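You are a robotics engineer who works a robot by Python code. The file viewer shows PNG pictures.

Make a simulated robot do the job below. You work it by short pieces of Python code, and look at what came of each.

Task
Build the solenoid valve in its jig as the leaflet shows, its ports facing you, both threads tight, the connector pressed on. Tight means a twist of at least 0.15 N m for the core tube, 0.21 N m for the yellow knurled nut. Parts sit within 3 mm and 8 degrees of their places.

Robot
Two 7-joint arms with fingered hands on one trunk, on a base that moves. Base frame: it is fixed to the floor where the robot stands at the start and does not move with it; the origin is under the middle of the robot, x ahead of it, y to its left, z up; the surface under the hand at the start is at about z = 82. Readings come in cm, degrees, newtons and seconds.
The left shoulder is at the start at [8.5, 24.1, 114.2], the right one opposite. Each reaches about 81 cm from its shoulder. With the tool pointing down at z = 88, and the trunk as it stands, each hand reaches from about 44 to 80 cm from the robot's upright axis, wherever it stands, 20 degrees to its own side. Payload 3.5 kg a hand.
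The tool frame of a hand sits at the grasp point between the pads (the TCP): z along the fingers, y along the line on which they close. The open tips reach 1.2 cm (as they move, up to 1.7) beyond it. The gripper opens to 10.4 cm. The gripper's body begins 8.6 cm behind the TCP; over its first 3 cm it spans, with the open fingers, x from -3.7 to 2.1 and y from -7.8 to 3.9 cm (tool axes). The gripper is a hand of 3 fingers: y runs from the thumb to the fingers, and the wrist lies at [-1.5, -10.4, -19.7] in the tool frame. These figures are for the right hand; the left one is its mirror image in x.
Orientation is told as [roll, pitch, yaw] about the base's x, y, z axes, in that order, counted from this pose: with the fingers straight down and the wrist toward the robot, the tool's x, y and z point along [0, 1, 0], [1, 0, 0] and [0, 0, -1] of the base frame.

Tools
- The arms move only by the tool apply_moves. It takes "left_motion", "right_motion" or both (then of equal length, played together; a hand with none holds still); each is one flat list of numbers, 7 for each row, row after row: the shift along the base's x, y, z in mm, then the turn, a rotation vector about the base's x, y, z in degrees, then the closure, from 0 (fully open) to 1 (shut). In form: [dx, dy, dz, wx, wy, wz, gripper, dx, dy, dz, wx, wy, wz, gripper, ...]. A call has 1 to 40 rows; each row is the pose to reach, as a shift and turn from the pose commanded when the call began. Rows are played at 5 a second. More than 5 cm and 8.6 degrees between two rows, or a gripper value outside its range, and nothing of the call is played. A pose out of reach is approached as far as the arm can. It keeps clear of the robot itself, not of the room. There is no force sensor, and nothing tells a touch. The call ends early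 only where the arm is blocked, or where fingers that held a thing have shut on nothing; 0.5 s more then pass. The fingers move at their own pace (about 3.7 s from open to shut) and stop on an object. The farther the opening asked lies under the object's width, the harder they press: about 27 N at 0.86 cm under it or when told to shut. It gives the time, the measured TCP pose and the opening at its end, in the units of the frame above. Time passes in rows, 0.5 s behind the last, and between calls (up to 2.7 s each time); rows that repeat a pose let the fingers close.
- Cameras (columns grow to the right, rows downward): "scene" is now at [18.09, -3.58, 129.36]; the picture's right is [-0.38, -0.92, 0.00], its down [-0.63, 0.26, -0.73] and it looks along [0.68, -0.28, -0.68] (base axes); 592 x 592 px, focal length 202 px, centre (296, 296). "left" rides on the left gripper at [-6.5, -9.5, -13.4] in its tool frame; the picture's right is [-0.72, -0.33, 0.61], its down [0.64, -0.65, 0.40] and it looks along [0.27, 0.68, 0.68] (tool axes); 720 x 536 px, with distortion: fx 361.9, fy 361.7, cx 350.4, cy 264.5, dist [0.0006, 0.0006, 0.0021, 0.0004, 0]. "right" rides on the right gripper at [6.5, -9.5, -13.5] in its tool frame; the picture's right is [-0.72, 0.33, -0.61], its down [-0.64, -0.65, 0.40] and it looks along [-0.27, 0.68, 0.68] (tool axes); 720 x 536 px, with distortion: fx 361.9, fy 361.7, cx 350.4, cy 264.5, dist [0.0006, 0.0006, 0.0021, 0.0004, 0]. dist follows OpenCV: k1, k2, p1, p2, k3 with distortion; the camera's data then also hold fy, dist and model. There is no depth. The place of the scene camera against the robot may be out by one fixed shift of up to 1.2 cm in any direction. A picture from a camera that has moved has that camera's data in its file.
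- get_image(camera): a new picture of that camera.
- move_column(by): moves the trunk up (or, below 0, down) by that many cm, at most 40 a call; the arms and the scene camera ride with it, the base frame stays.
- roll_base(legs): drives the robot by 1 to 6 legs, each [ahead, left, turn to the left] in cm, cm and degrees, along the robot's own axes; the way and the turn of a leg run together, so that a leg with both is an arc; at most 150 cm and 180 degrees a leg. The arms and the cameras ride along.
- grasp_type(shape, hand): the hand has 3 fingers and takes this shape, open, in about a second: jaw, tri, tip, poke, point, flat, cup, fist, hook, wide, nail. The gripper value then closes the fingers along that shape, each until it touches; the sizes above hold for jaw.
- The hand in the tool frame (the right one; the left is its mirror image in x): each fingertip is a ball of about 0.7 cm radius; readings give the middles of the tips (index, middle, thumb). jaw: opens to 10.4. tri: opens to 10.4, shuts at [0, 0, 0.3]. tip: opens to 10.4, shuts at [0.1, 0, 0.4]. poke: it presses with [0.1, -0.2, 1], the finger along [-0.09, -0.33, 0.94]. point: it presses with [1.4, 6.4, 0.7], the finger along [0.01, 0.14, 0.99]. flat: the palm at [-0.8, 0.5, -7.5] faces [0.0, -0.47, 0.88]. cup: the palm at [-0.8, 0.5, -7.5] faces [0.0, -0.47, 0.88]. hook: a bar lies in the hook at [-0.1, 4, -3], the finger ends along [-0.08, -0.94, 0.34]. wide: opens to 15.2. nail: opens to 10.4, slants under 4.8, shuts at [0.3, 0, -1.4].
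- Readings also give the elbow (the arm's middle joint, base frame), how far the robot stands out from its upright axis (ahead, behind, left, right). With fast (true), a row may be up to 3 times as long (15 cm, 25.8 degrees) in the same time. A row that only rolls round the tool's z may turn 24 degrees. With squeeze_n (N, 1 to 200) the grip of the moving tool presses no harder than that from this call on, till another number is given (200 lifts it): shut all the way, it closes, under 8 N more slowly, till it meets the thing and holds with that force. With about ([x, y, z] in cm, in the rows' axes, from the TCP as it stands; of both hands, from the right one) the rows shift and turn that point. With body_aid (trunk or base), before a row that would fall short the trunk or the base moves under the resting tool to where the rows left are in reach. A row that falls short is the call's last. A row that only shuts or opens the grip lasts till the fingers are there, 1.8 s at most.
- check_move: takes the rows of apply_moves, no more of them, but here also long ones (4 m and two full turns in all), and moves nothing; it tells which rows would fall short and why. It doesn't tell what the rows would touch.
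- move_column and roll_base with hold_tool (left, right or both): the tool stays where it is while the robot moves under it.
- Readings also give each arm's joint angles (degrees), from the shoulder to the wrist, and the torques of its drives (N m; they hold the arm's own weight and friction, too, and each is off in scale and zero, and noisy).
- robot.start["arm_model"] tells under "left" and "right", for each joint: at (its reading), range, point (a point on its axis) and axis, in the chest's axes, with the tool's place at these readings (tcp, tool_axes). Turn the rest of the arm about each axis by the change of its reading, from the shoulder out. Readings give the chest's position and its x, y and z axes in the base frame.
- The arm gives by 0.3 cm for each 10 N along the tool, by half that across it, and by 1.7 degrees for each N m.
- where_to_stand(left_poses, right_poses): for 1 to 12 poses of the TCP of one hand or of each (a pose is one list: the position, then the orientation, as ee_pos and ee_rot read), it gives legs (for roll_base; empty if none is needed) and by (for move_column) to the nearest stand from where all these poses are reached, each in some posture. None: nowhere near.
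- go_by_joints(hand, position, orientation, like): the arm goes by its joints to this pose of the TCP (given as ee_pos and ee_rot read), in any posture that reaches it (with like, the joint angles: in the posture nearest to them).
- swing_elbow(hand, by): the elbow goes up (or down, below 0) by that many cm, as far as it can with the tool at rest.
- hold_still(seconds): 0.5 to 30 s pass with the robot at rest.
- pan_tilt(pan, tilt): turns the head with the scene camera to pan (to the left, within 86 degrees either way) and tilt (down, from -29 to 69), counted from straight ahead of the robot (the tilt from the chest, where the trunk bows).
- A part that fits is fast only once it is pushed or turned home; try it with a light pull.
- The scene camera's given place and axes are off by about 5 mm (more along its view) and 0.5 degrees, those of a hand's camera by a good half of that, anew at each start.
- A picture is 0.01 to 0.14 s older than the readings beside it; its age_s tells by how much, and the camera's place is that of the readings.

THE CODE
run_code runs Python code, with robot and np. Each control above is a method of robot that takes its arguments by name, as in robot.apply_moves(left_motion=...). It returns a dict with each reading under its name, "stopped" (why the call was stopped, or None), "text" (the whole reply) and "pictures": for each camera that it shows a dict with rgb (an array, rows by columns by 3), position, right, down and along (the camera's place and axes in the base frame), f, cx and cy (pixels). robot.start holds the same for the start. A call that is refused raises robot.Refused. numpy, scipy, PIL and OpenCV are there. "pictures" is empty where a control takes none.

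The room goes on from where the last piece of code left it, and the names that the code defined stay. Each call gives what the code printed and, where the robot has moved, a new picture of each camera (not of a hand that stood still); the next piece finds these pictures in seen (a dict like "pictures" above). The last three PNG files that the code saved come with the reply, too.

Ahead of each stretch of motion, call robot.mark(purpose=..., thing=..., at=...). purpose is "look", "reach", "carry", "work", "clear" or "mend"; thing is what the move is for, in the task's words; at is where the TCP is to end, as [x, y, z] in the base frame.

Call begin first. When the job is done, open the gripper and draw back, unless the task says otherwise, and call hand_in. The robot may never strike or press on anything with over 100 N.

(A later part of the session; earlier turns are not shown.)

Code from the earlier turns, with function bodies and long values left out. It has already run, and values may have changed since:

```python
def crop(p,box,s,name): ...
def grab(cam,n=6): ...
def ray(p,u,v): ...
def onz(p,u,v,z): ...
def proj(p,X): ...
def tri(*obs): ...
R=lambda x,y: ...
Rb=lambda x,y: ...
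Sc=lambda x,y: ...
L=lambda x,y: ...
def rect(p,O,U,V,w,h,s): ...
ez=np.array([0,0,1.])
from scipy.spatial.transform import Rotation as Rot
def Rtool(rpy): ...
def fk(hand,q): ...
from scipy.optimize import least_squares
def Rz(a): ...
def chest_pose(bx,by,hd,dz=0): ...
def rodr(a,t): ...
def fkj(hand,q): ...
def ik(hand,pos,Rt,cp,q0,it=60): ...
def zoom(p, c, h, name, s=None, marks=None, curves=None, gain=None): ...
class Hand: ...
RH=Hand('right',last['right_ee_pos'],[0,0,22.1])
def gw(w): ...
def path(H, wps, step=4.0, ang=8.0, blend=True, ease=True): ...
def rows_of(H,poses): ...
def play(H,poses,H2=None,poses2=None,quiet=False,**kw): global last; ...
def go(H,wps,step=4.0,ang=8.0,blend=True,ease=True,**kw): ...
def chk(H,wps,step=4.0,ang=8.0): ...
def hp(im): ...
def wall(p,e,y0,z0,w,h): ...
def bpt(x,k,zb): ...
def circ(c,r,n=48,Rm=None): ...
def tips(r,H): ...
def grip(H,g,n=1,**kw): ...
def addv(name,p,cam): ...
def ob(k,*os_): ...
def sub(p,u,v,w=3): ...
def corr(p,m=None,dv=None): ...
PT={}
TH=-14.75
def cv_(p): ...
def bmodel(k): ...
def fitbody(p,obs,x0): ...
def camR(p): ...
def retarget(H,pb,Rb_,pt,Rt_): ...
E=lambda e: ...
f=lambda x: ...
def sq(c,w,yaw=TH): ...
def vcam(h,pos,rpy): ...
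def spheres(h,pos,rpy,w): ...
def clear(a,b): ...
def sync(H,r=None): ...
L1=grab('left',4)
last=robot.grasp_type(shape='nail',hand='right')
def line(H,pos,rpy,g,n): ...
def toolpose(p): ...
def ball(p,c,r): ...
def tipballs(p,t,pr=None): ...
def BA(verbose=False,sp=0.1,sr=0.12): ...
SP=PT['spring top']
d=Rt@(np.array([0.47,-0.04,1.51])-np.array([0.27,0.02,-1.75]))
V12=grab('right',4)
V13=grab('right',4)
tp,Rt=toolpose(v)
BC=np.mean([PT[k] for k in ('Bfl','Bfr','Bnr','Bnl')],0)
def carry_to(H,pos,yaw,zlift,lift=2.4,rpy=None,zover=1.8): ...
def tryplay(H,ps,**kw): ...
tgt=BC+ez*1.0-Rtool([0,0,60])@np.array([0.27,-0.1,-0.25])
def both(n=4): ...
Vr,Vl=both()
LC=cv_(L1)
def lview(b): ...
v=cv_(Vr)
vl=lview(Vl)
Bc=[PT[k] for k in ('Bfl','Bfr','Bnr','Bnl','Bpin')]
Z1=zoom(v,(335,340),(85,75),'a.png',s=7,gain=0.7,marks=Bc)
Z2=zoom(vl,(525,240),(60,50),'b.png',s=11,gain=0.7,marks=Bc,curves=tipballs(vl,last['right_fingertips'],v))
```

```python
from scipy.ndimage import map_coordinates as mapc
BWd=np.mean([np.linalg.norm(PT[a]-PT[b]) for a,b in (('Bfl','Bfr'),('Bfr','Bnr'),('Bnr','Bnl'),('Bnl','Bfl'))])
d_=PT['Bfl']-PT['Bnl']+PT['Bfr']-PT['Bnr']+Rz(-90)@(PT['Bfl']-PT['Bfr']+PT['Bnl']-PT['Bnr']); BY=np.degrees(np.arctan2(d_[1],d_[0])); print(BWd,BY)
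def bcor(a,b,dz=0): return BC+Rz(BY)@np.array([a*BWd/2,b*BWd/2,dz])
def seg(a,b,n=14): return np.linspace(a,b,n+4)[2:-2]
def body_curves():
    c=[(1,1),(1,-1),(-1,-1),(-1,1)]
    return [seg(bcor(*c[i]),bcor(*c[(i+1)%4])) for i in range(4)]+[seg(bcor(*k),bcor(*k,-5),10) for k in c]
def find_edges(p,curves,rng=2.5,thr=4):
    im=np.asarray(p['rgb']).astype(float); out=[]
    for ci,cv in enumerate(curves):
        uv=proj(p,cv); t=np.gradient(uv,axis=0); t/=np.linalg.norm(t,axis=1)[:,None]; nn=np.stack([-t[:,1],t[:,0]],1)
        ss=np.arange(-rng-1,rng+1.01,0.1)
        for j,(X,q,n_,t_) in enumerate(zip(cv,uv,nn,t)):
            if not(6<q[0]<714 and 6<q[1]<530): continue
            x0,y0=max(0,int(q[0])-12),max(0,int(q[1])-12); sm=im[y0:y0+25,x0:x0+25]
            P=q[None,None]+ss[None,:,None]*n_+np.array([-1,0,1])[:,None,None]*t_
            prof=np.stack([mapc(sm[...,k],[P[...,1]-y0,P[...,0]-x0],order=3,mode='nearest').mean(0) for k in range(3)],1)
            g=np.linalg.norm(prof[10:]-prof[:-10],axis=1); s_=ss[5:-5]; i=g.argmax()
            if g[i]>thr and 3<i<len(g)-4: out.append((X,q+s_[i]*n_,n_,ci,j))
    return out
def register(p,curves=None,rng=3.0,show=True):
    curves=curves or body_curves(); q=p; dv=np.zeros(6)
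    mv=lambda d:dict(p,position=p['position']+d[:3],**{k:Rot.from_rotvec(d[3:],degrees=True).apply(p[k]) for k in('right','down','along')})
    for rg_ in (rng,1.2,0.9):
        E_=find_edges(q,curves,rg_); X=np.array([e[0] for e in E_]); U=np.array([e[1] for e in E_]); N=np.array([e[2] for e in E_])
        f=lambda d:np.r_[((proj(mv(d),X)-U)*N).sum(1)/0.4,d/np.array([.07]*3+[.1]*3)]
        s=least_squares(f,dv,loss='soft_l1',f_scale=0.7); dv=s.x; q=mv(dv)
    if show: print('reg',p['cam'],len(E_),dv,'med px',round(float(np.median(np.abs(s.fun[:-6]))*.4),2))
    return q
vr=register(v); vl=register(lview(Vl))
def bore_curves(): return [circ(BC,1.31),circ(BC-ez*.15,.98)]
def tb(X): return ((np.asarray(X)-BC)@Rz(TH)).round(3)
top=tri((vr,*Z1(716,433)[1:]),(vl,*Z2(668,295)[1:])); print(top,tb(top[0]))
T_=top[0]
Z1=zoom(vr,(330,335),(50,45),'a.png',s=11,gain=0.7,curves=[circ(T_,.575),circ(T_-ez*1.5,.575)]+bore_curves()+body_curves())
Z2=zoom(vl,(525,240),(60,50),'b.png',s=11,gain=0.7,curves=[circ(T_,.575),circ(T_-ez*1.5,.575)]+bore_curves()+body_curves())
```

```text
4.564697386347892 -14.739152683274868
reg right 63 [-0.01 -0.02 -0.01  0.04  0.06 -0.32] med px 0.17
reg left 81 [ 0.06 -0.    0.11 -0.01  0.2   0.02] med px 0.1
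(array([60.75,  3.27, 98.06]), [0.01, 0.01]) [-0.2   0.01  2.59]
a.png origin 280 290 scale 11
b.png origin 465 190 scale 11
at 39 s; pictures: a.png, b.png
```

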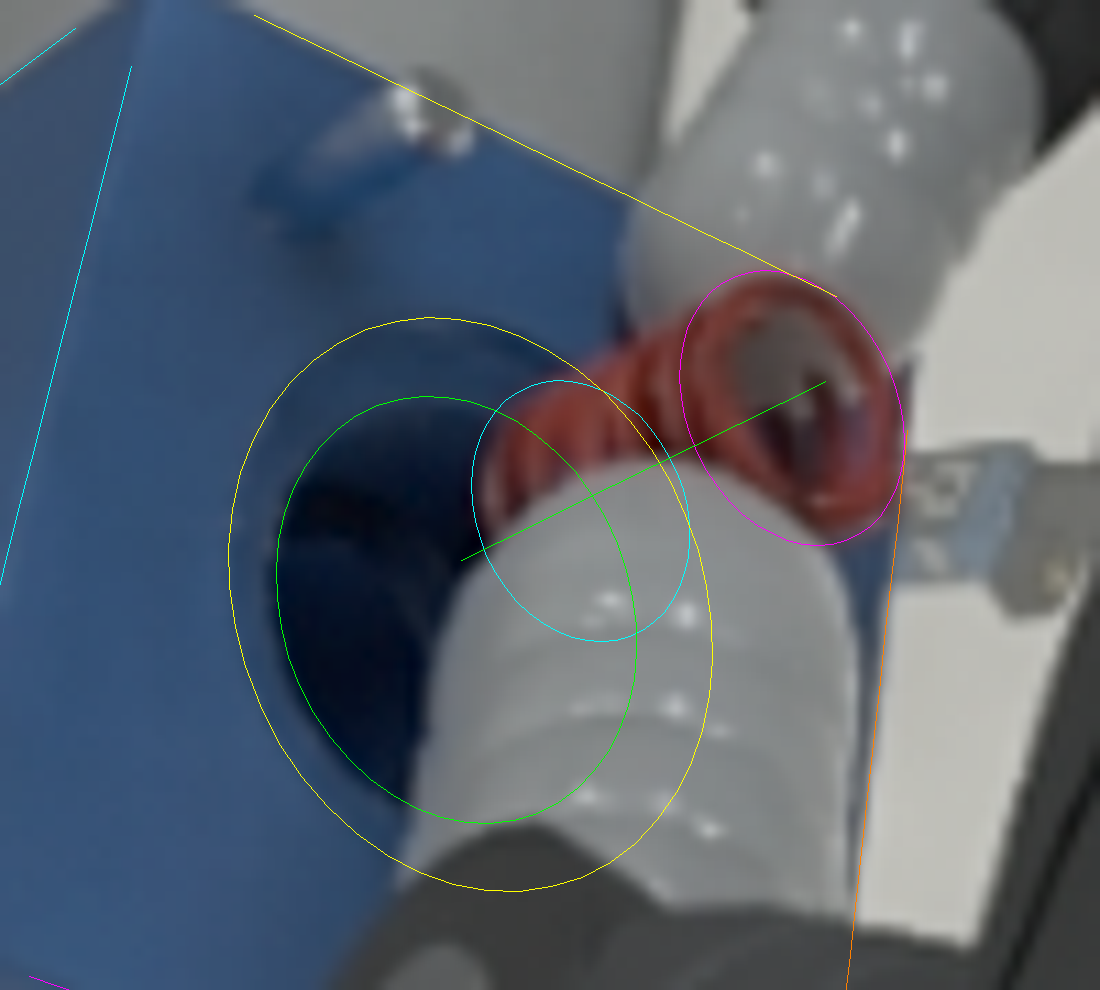

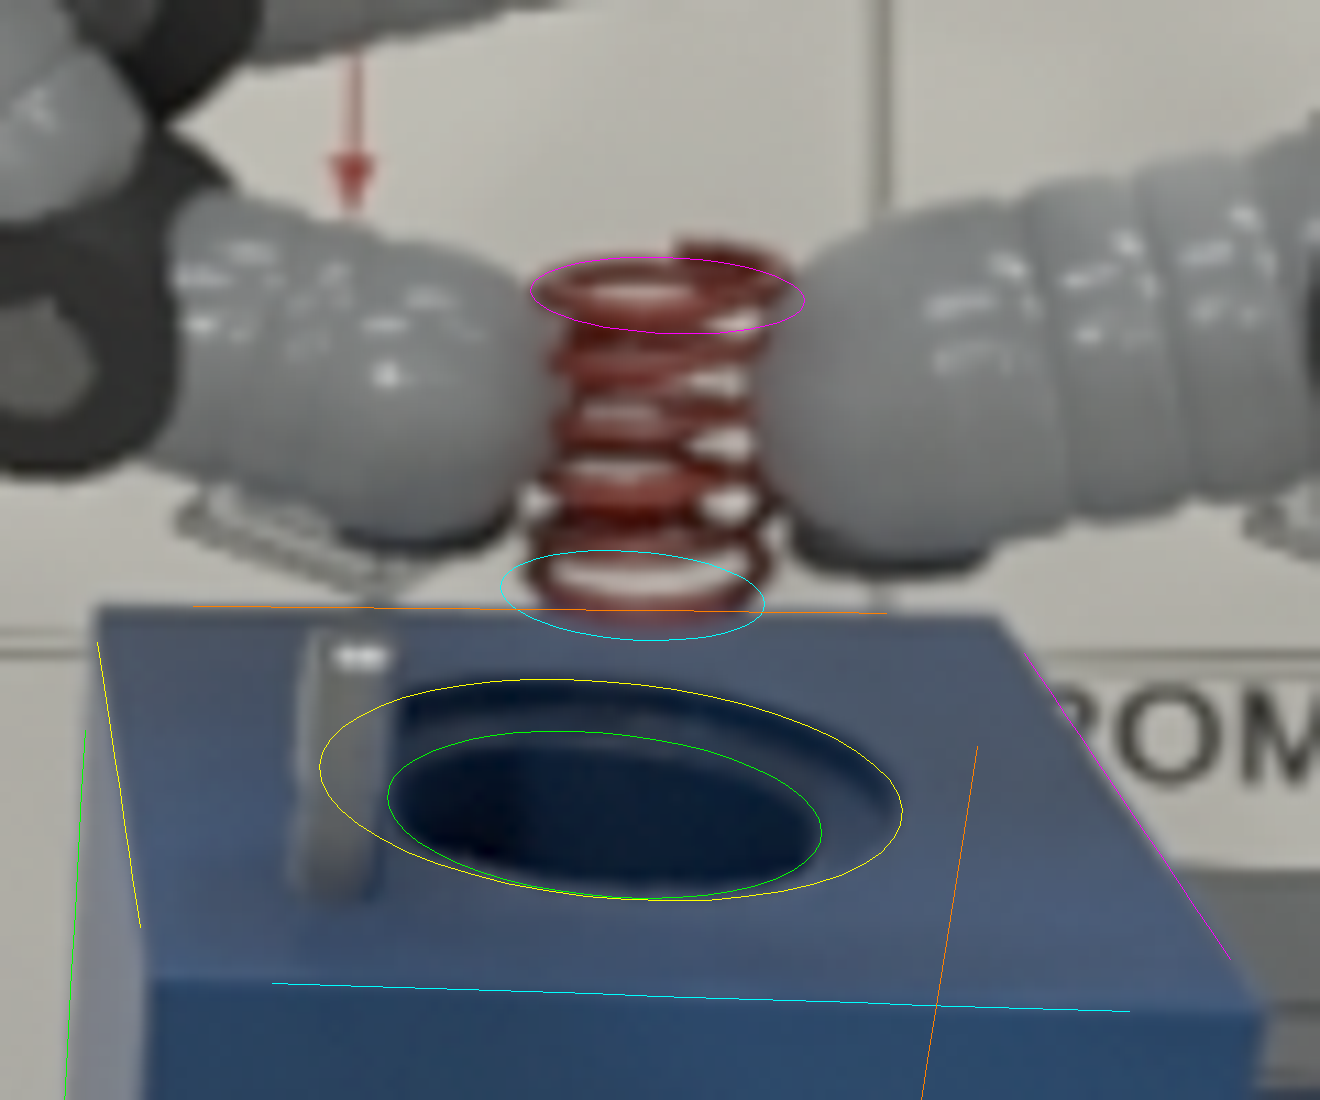

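```python
def tw(x): return BC+Rz(TH)@np.asarray(x,float)
def move_point(H,frm,to,drpy=(0,0,0),n=3,g=None):
    e=H.rpy(); e[2]=H.yaw; e=e+np.array(drpy); dR=Rtool(e)@H.R.T
    return line(H,np.asarray(to)+dR@(H.p-np.asarray(frm)),e,g,n)
play(RH,move_point(RH,tw([-0.2,-0.015,1.86]),tw([0,0,0.80]),(0,-3,0),3))
def look2(n=4):
    a,b=both(n); return register(cv_(a)),register(lview(b))
def show2(curves,hr=(50,45),hl=(60,50),cl=None,cr=None,gain=0.7):
    global Z1,Z2
    c=np.mean(curves[0],0)
    Z1=zoom(vr,c if cr is None else cr,hr,'a.png',s=int(1100/2/hr[0]),gain=gain,curves=curves)
    Z2=zoom(vl,c if cl is None else cl,hl,'b.png',s=int(1200/2/max(hl)),gain=gain,curves=curves)
vr,vl=look2()
show2([circ(tw([0,0,1.53]),.55),circ(tw([0,0,0.08]),.55),circ(BC,1.31)])
```

```text
right t 40.2 cmd [61.45  3.17 95.17  0.   -3.   60.    1.  ] 
   meas [61.38, 3.2, 95.29] [0.2, -3.0, 59.9] w 0.59 
   tips [[0.34, 0.87, -1.28], [-1.04, -0.36, -5.76], [0.29, -1.29, -1.46]] 
   q [43.9, 37.0, -80.8, 98.5, 25.3, -41.8, 38.9] tq [10.58, 1.76, 4.68, 2.07, -0.15, 0.59, 0.0] elbow [53.2, -34.0, 122.77]
reg right 57 [ 0.06 -0.07 -0.07 -0.04 -0.01 -0.06] med px 0.17
reg left 75 [ 0.02  0.01  0.06 -0.06  0.05  0.02] med px 0.13
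a.png origin 299 280 scale 11
b.png origin 462 184 scale 10
at 40 s; pictures: scene, right, a.png, b.png
```

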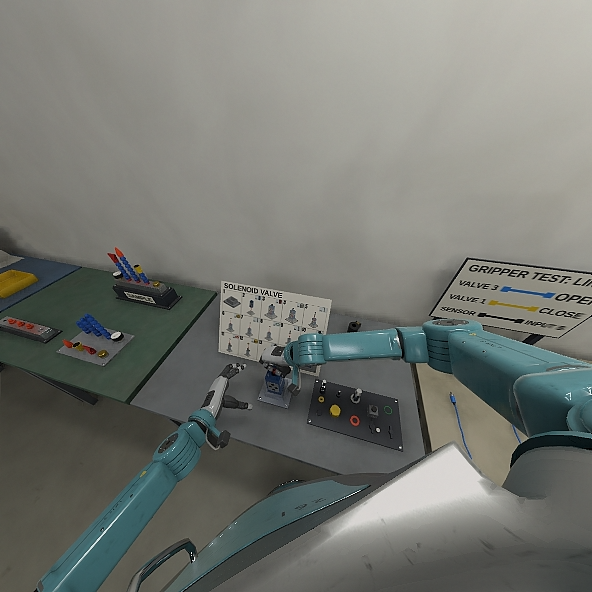

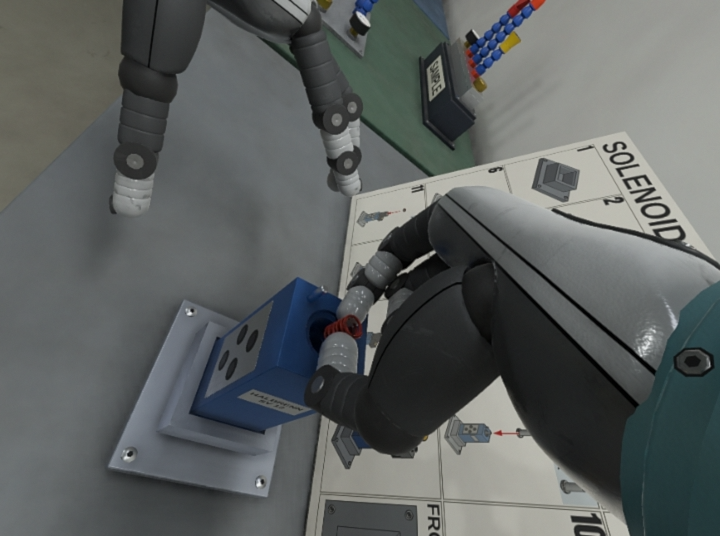

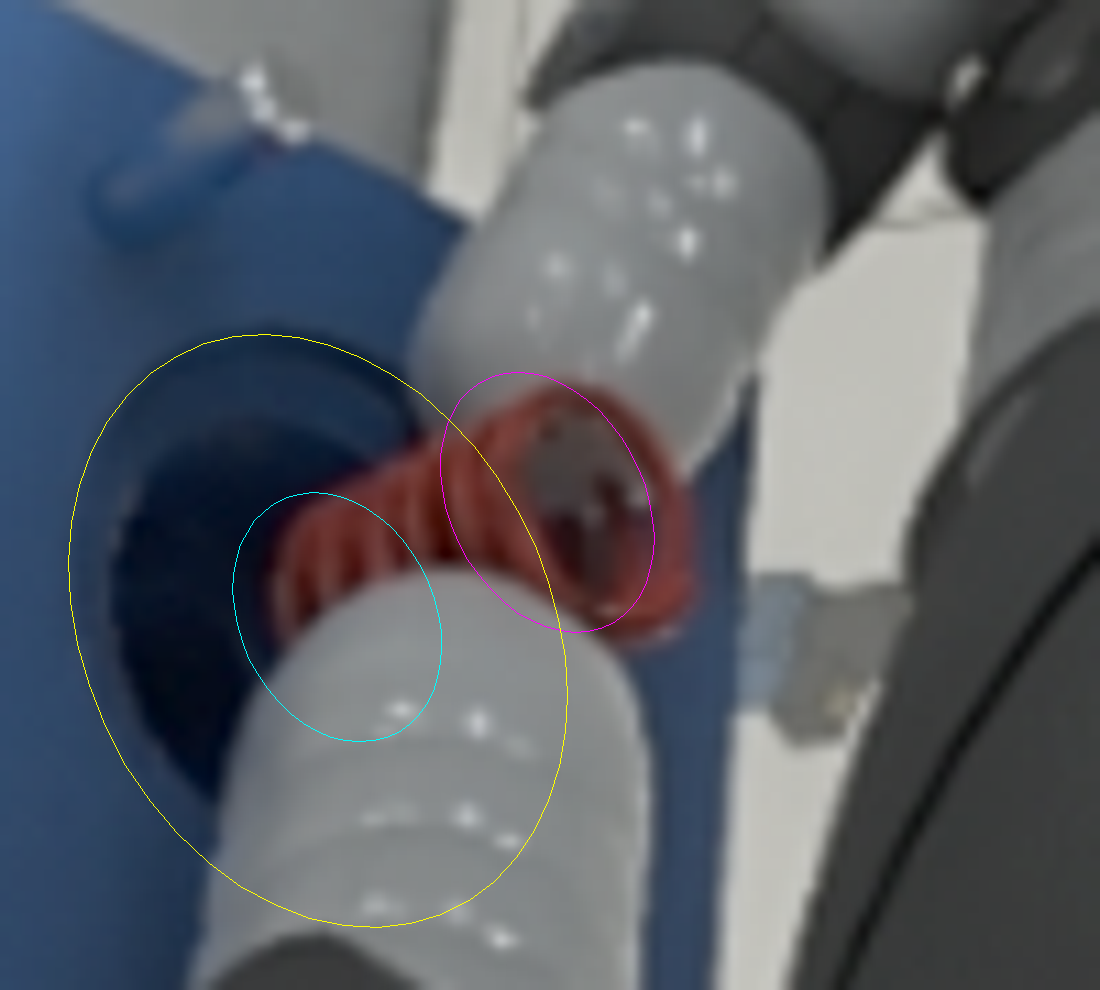

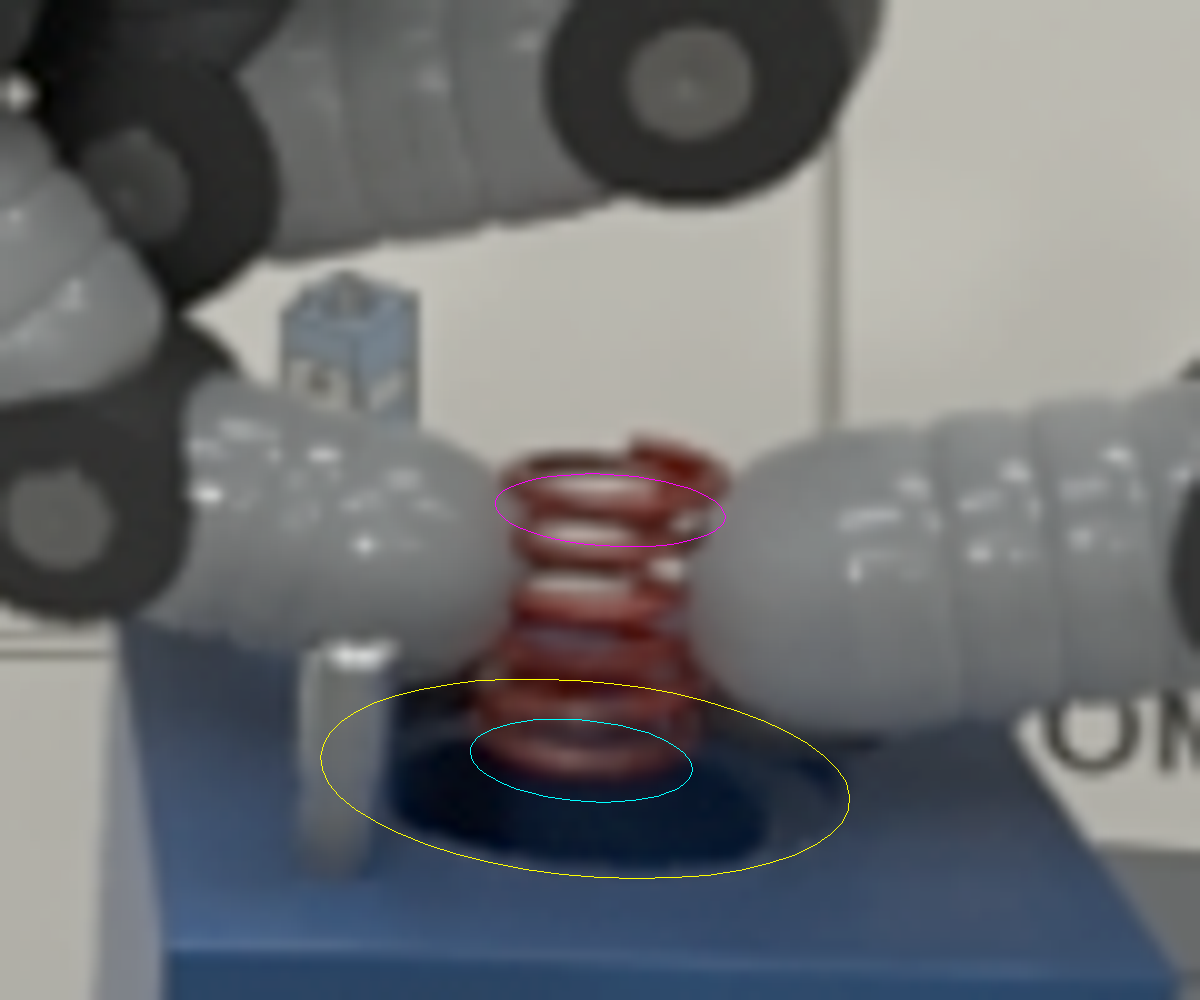

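```python
top=tri(Z1(582,510),Z2(616,487)); print(top,tb(top[0]))
bot=tri(Z1(372,622),Z2(587,738)); print(bot,tb(bot[0]))
```

```text
(array([61.03,  3.14, 97.09]), [0.0, 0.0]) [ 0.1  -0.04  1.62]
(array([61.03,  3.15, 95.64]), [0.01, 0.01]) [ 0.1  -0.03  0.17]
at 40 s; pictures: none, as the robot has not moved
```

```python
play(RH,move_point(RH,tw([0.1,-0.035,0.17]),tw([0,0,0.02]),n=2),squeeze_n=2)
vr,vl=look2()
show2([circ(tw([0,0,1.48]),.55),circ(tw([0,0,0.03]),.55),circ(BC,1.31)])
```

```text
right t 41.1 cmd [61.37  3.23 95.02  0.   -3.   60.    1.  ] 
   meas [61.38, 3.06, 95.25] [0.2, -3.0, 59.9] w 0.61 
   tips [[0.34, 0.87, -1.28], [-0.92, -0.29, -5.38], [0.34, -1.33, -1.5]] 
   q [43.7, 37.0, -80.8, 98.5, 25.1, -41.8, 39.0] tq [9.96, 1.02, 4.48, 2.01, -0.26, 0.56, 0.05] elbow [52.76, -33.84, 122.6]
reg right 63 [ 0.06  0.08 -0.05 -0.02 -0.04 -0.09] med px 0.16
reg left 72 [ 0.02  0.01  0.06 -0.06  0.03  0.03] med px 0.14
a.png origin 301 280 scale 11
b.png origin 462 185 scale 10
at 41 s; pictures: scene, a.png, b.png
```

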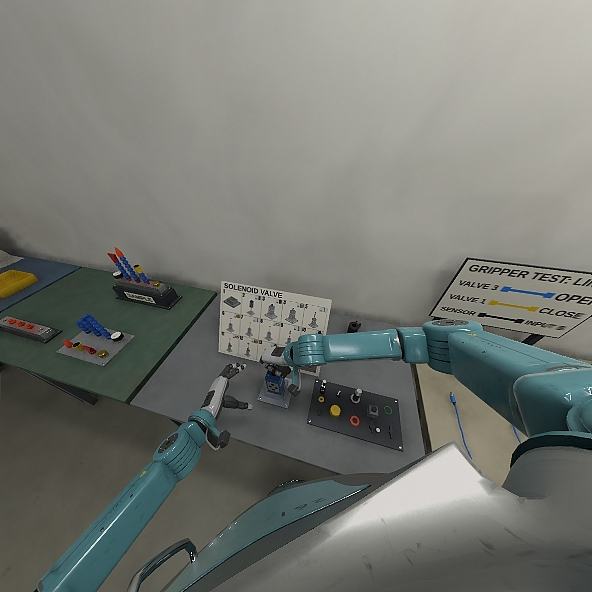

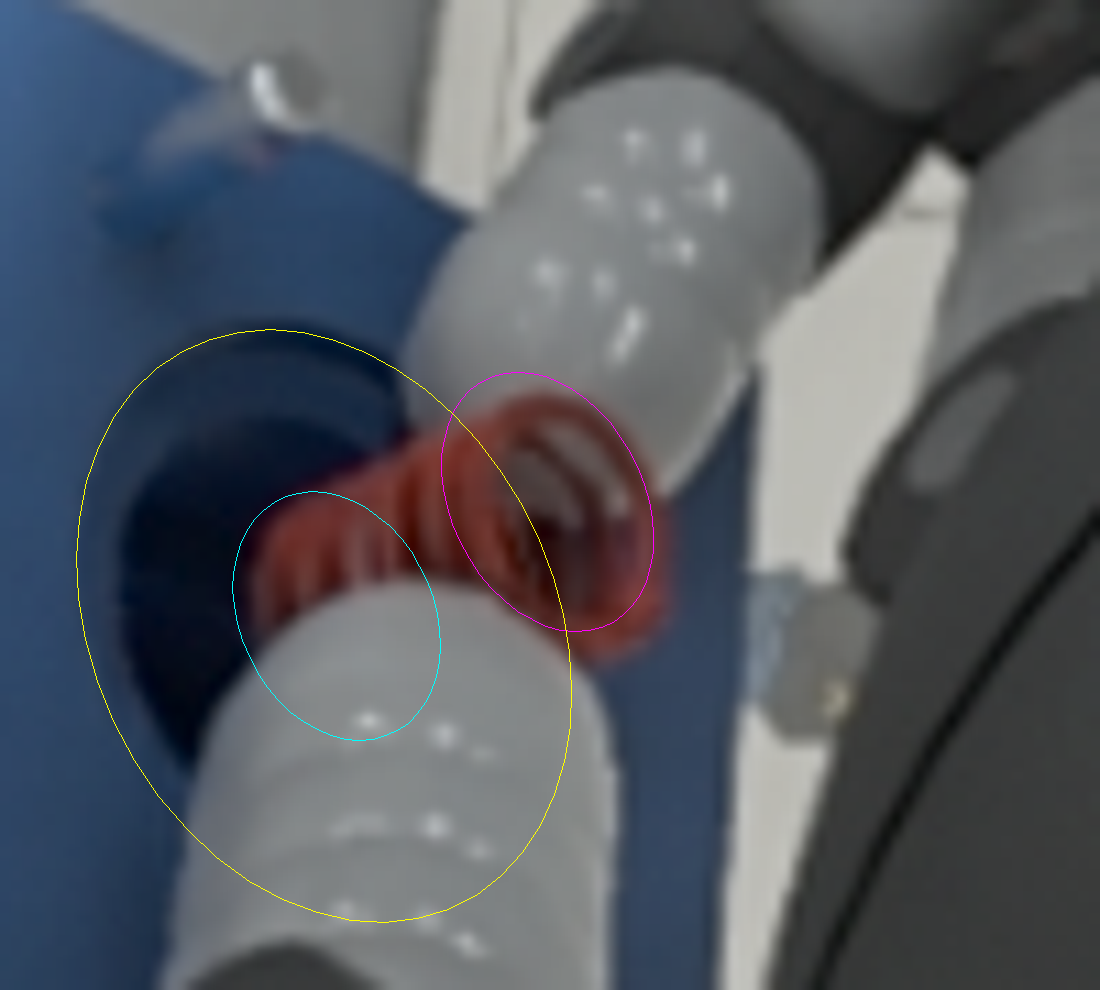

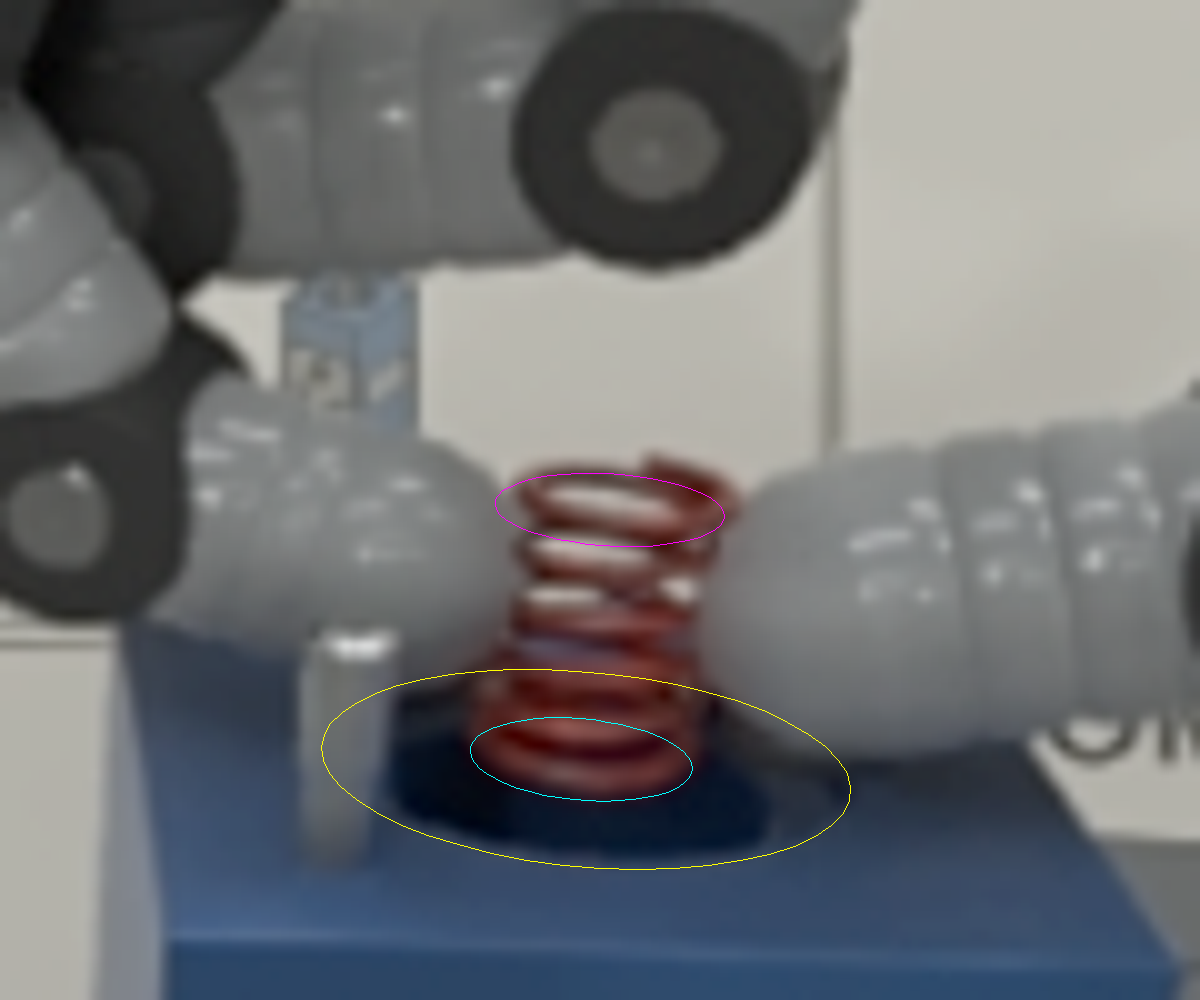

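```python
print(tb(tri(Z1(563,528),Z2(631,503))[0]),tb(tri(Z1(352,625),Z2(587,754))[0]))
play(RH,move_point(RH,tw([0.03,-0.08,0.0]),tw([0,0,0.0]),n=1))
vr,vl=look2()
show2([circ(tw([0,0,1.48]),.55),circ(tw([0,0,0.03]),.55),circ(BC,1.31)])
```

```text
[ 0.07 -0.11  1.49] [ 0.06 -0.04  0.04]
right t 41.7 cmd [61.36  3.31 95.02  0.   -3.   60.    1.  ] 
   meas [61.34, 3.32, 95.1] [0.2, -3.0, 59.9] w 0.62 
   tips [[0.34, 0.87, -1.28], [-0.93, -0.45, -5.23], [0.34, -1.33, -1.5]] 
   q [43.7, 36.7, -80.8, 98.4, 25.0, -41.9, 39.0] tq [10.4, 0.8, 4.76, 1.98, -0.29, 0.49, 0.05] elbow [52.98, -33.84, 122.86]
reg right 64 [-0.08  0.14 -0.01  0.07  0.01 -0.8 ] med px 0.22
reg left 71 [ 0.03  0.01  0.08 -0.04  0.08  0.02] med px 0.13
a.png origin 302 283 scale 11
b.png origin 462 185 scale 10
at 42 s; pictures: scene, a.png, b.png
```

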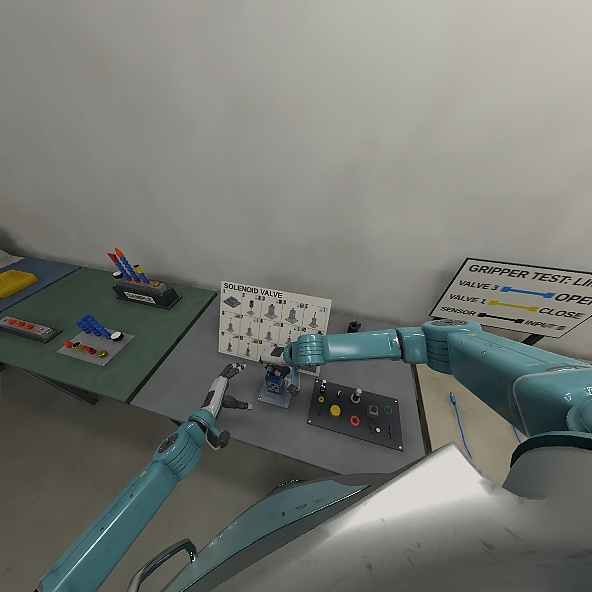

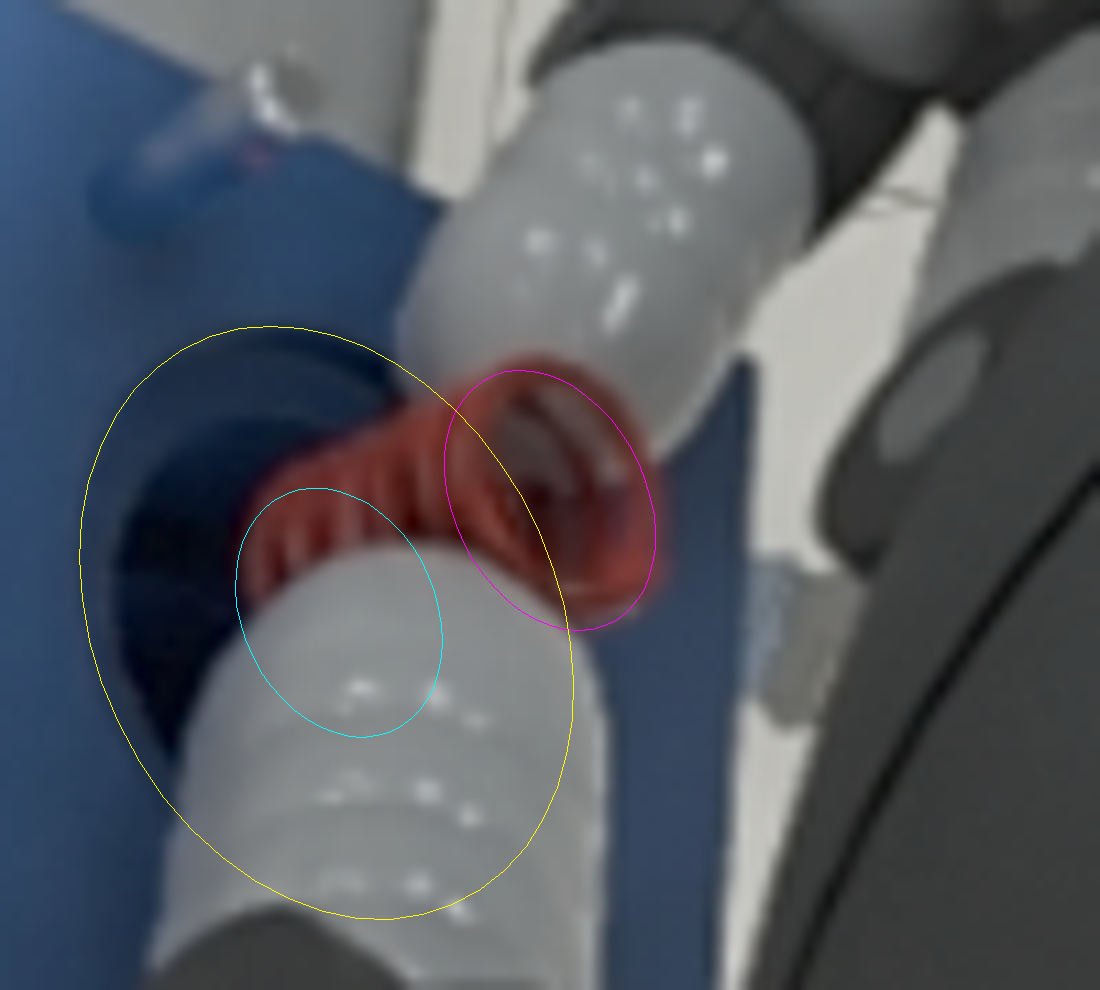

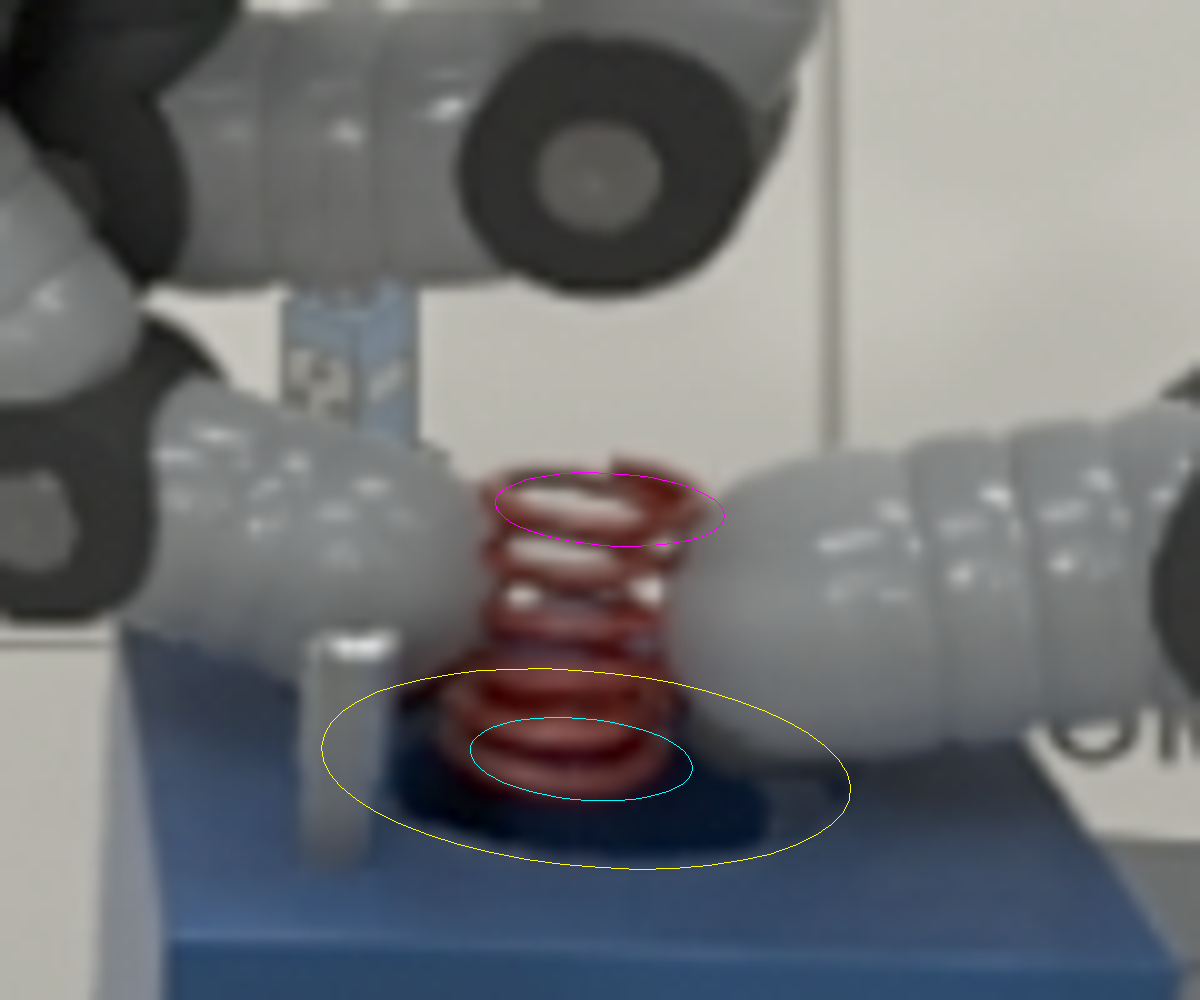

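```python
play(RH,move_point(RH,tw([0.02,0.06,0.75]),tw([0,0,0.75]),(0,1.5,0),n=1))
vr,vl=look2()
show2([circ(tw([0,0,1.48]),.55),circ(tw([0,0,0.03]),.55),circ(BC,1.31)])
```

```text
right t 42.2 cmd [61.31  3.23 95.01 -0.   -1.5  60.    1.  ] 
   meas [61.4, 3.13, 95.17] [0.2, -1.8, 59.9] w 0.62 
   tips [[0.34, 0.87, -1.28], [-0.93, -0.45, -5.23], [0.34, -1.33, -1.5]] 
   q [44.4, 36.5, -81.1, 98.3, 26.4, -42.9, 38.5] tq [10.32, 1.0, 4.23, 1.92, -0.25, 0.48, 0.0] elbow [53.15, -33.36, 122.78]
reg right 69 [ 0.04  0.07  0.08  0.03 -0.1  -0.35] med px 0.18
reg left 76 [ 0.01  0.01  0.05 -0.11 -0.01  0.03] med px 0.18
a.png origin 302 281 scale 11
b.png origin 462 185 scale 10
at 42 s; pictures: scene, a.png, b.png
```

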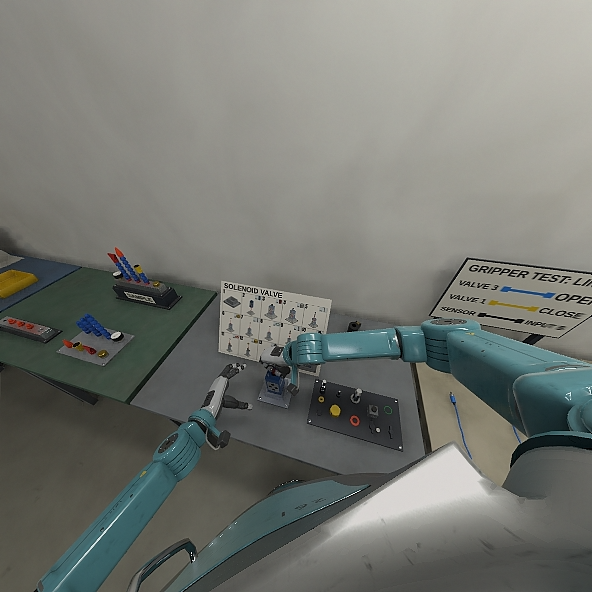

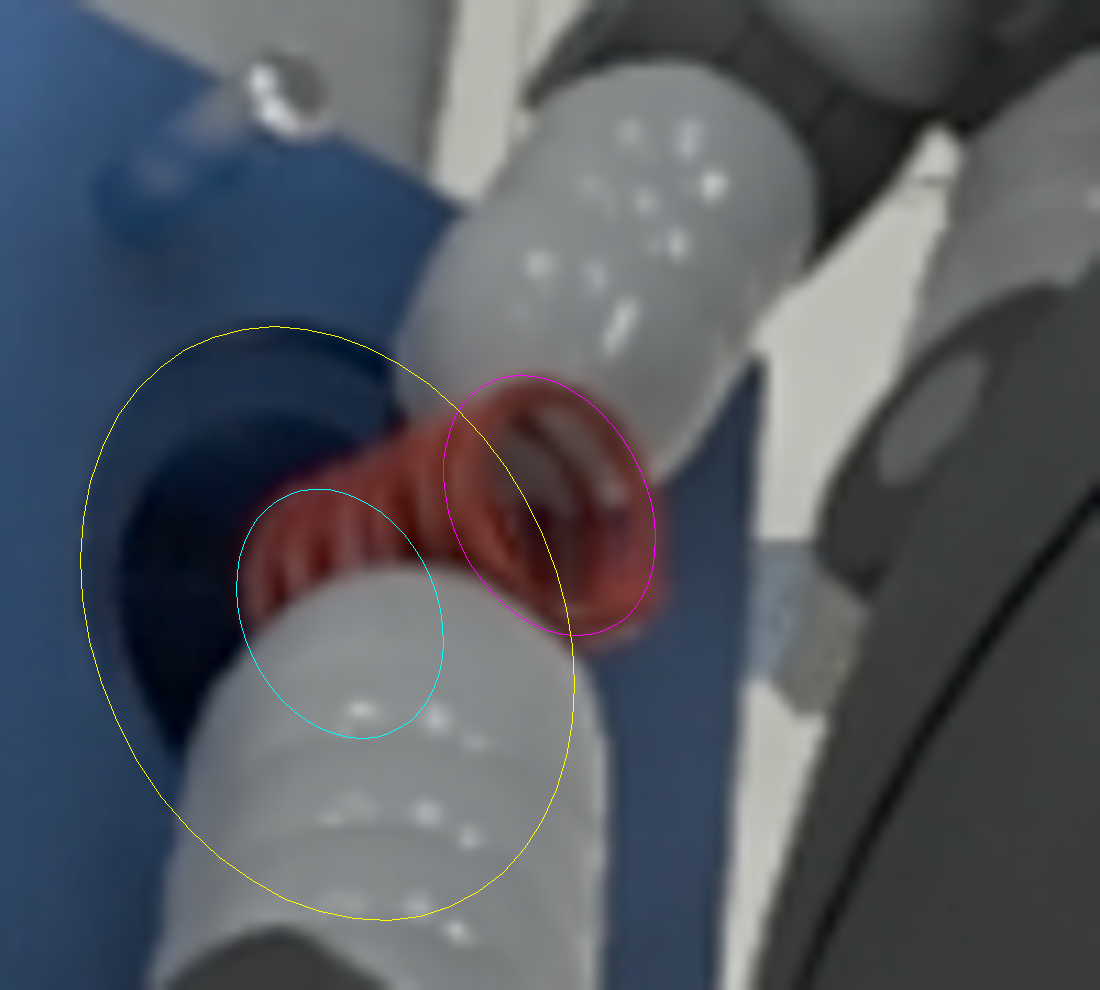

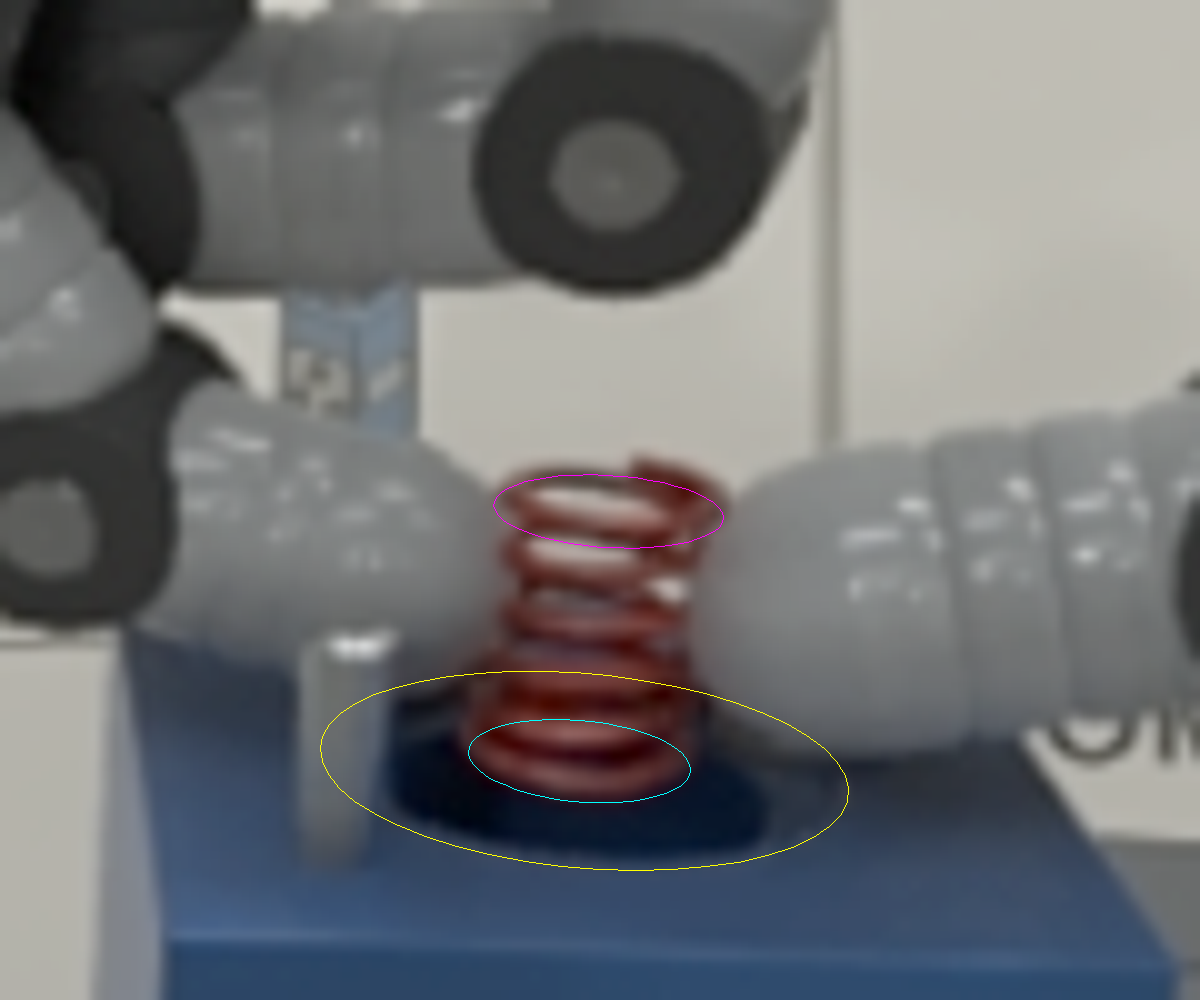

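```python
robot.mark(purpose='clear',thing='red spring',at=[float(x) for x in RH.p])
CMD_SPRING=(RH.p.copy(),RH.rpy())
grip(RH,0.82)
vr,vl=look2()
show2([circ(BC-ez*1.35,.65)],gain=0.55)
```

```text
right t 43.5 cmd [61.31  3.23 95.01 -0.   -1.5  60.    0.82] 
   meas [61.42, 3.12, 95.17] [0.2, -1.6, 60.0] w 1.85 
   tips [[0.17, 1.73, -1.33], [-0.91, -0.36, -4.8], [0.19, -1.84, -1.43]] 
   q [44.4, 36.5, -81.2, 98.2, 26.4, -43.0, 38.4] tq [10.2, 1.23, 4.7, 2.05, -0.24, 0.53, 0.01] elbow [53.15, -33.36, 122.78]
reg right 62 [ 0.04  0.05  0.1   0.04 -0.09 -0.33] med px 0.2
reg left 78 [ 0.06  0.01  0.12 -0.01  0.25  0.01] med px 0.11
a.png origin 266 299 scale 11
b.png origin 457 232 scale 10
at 44 s; pictures: scene, right, a.png, b.png
```

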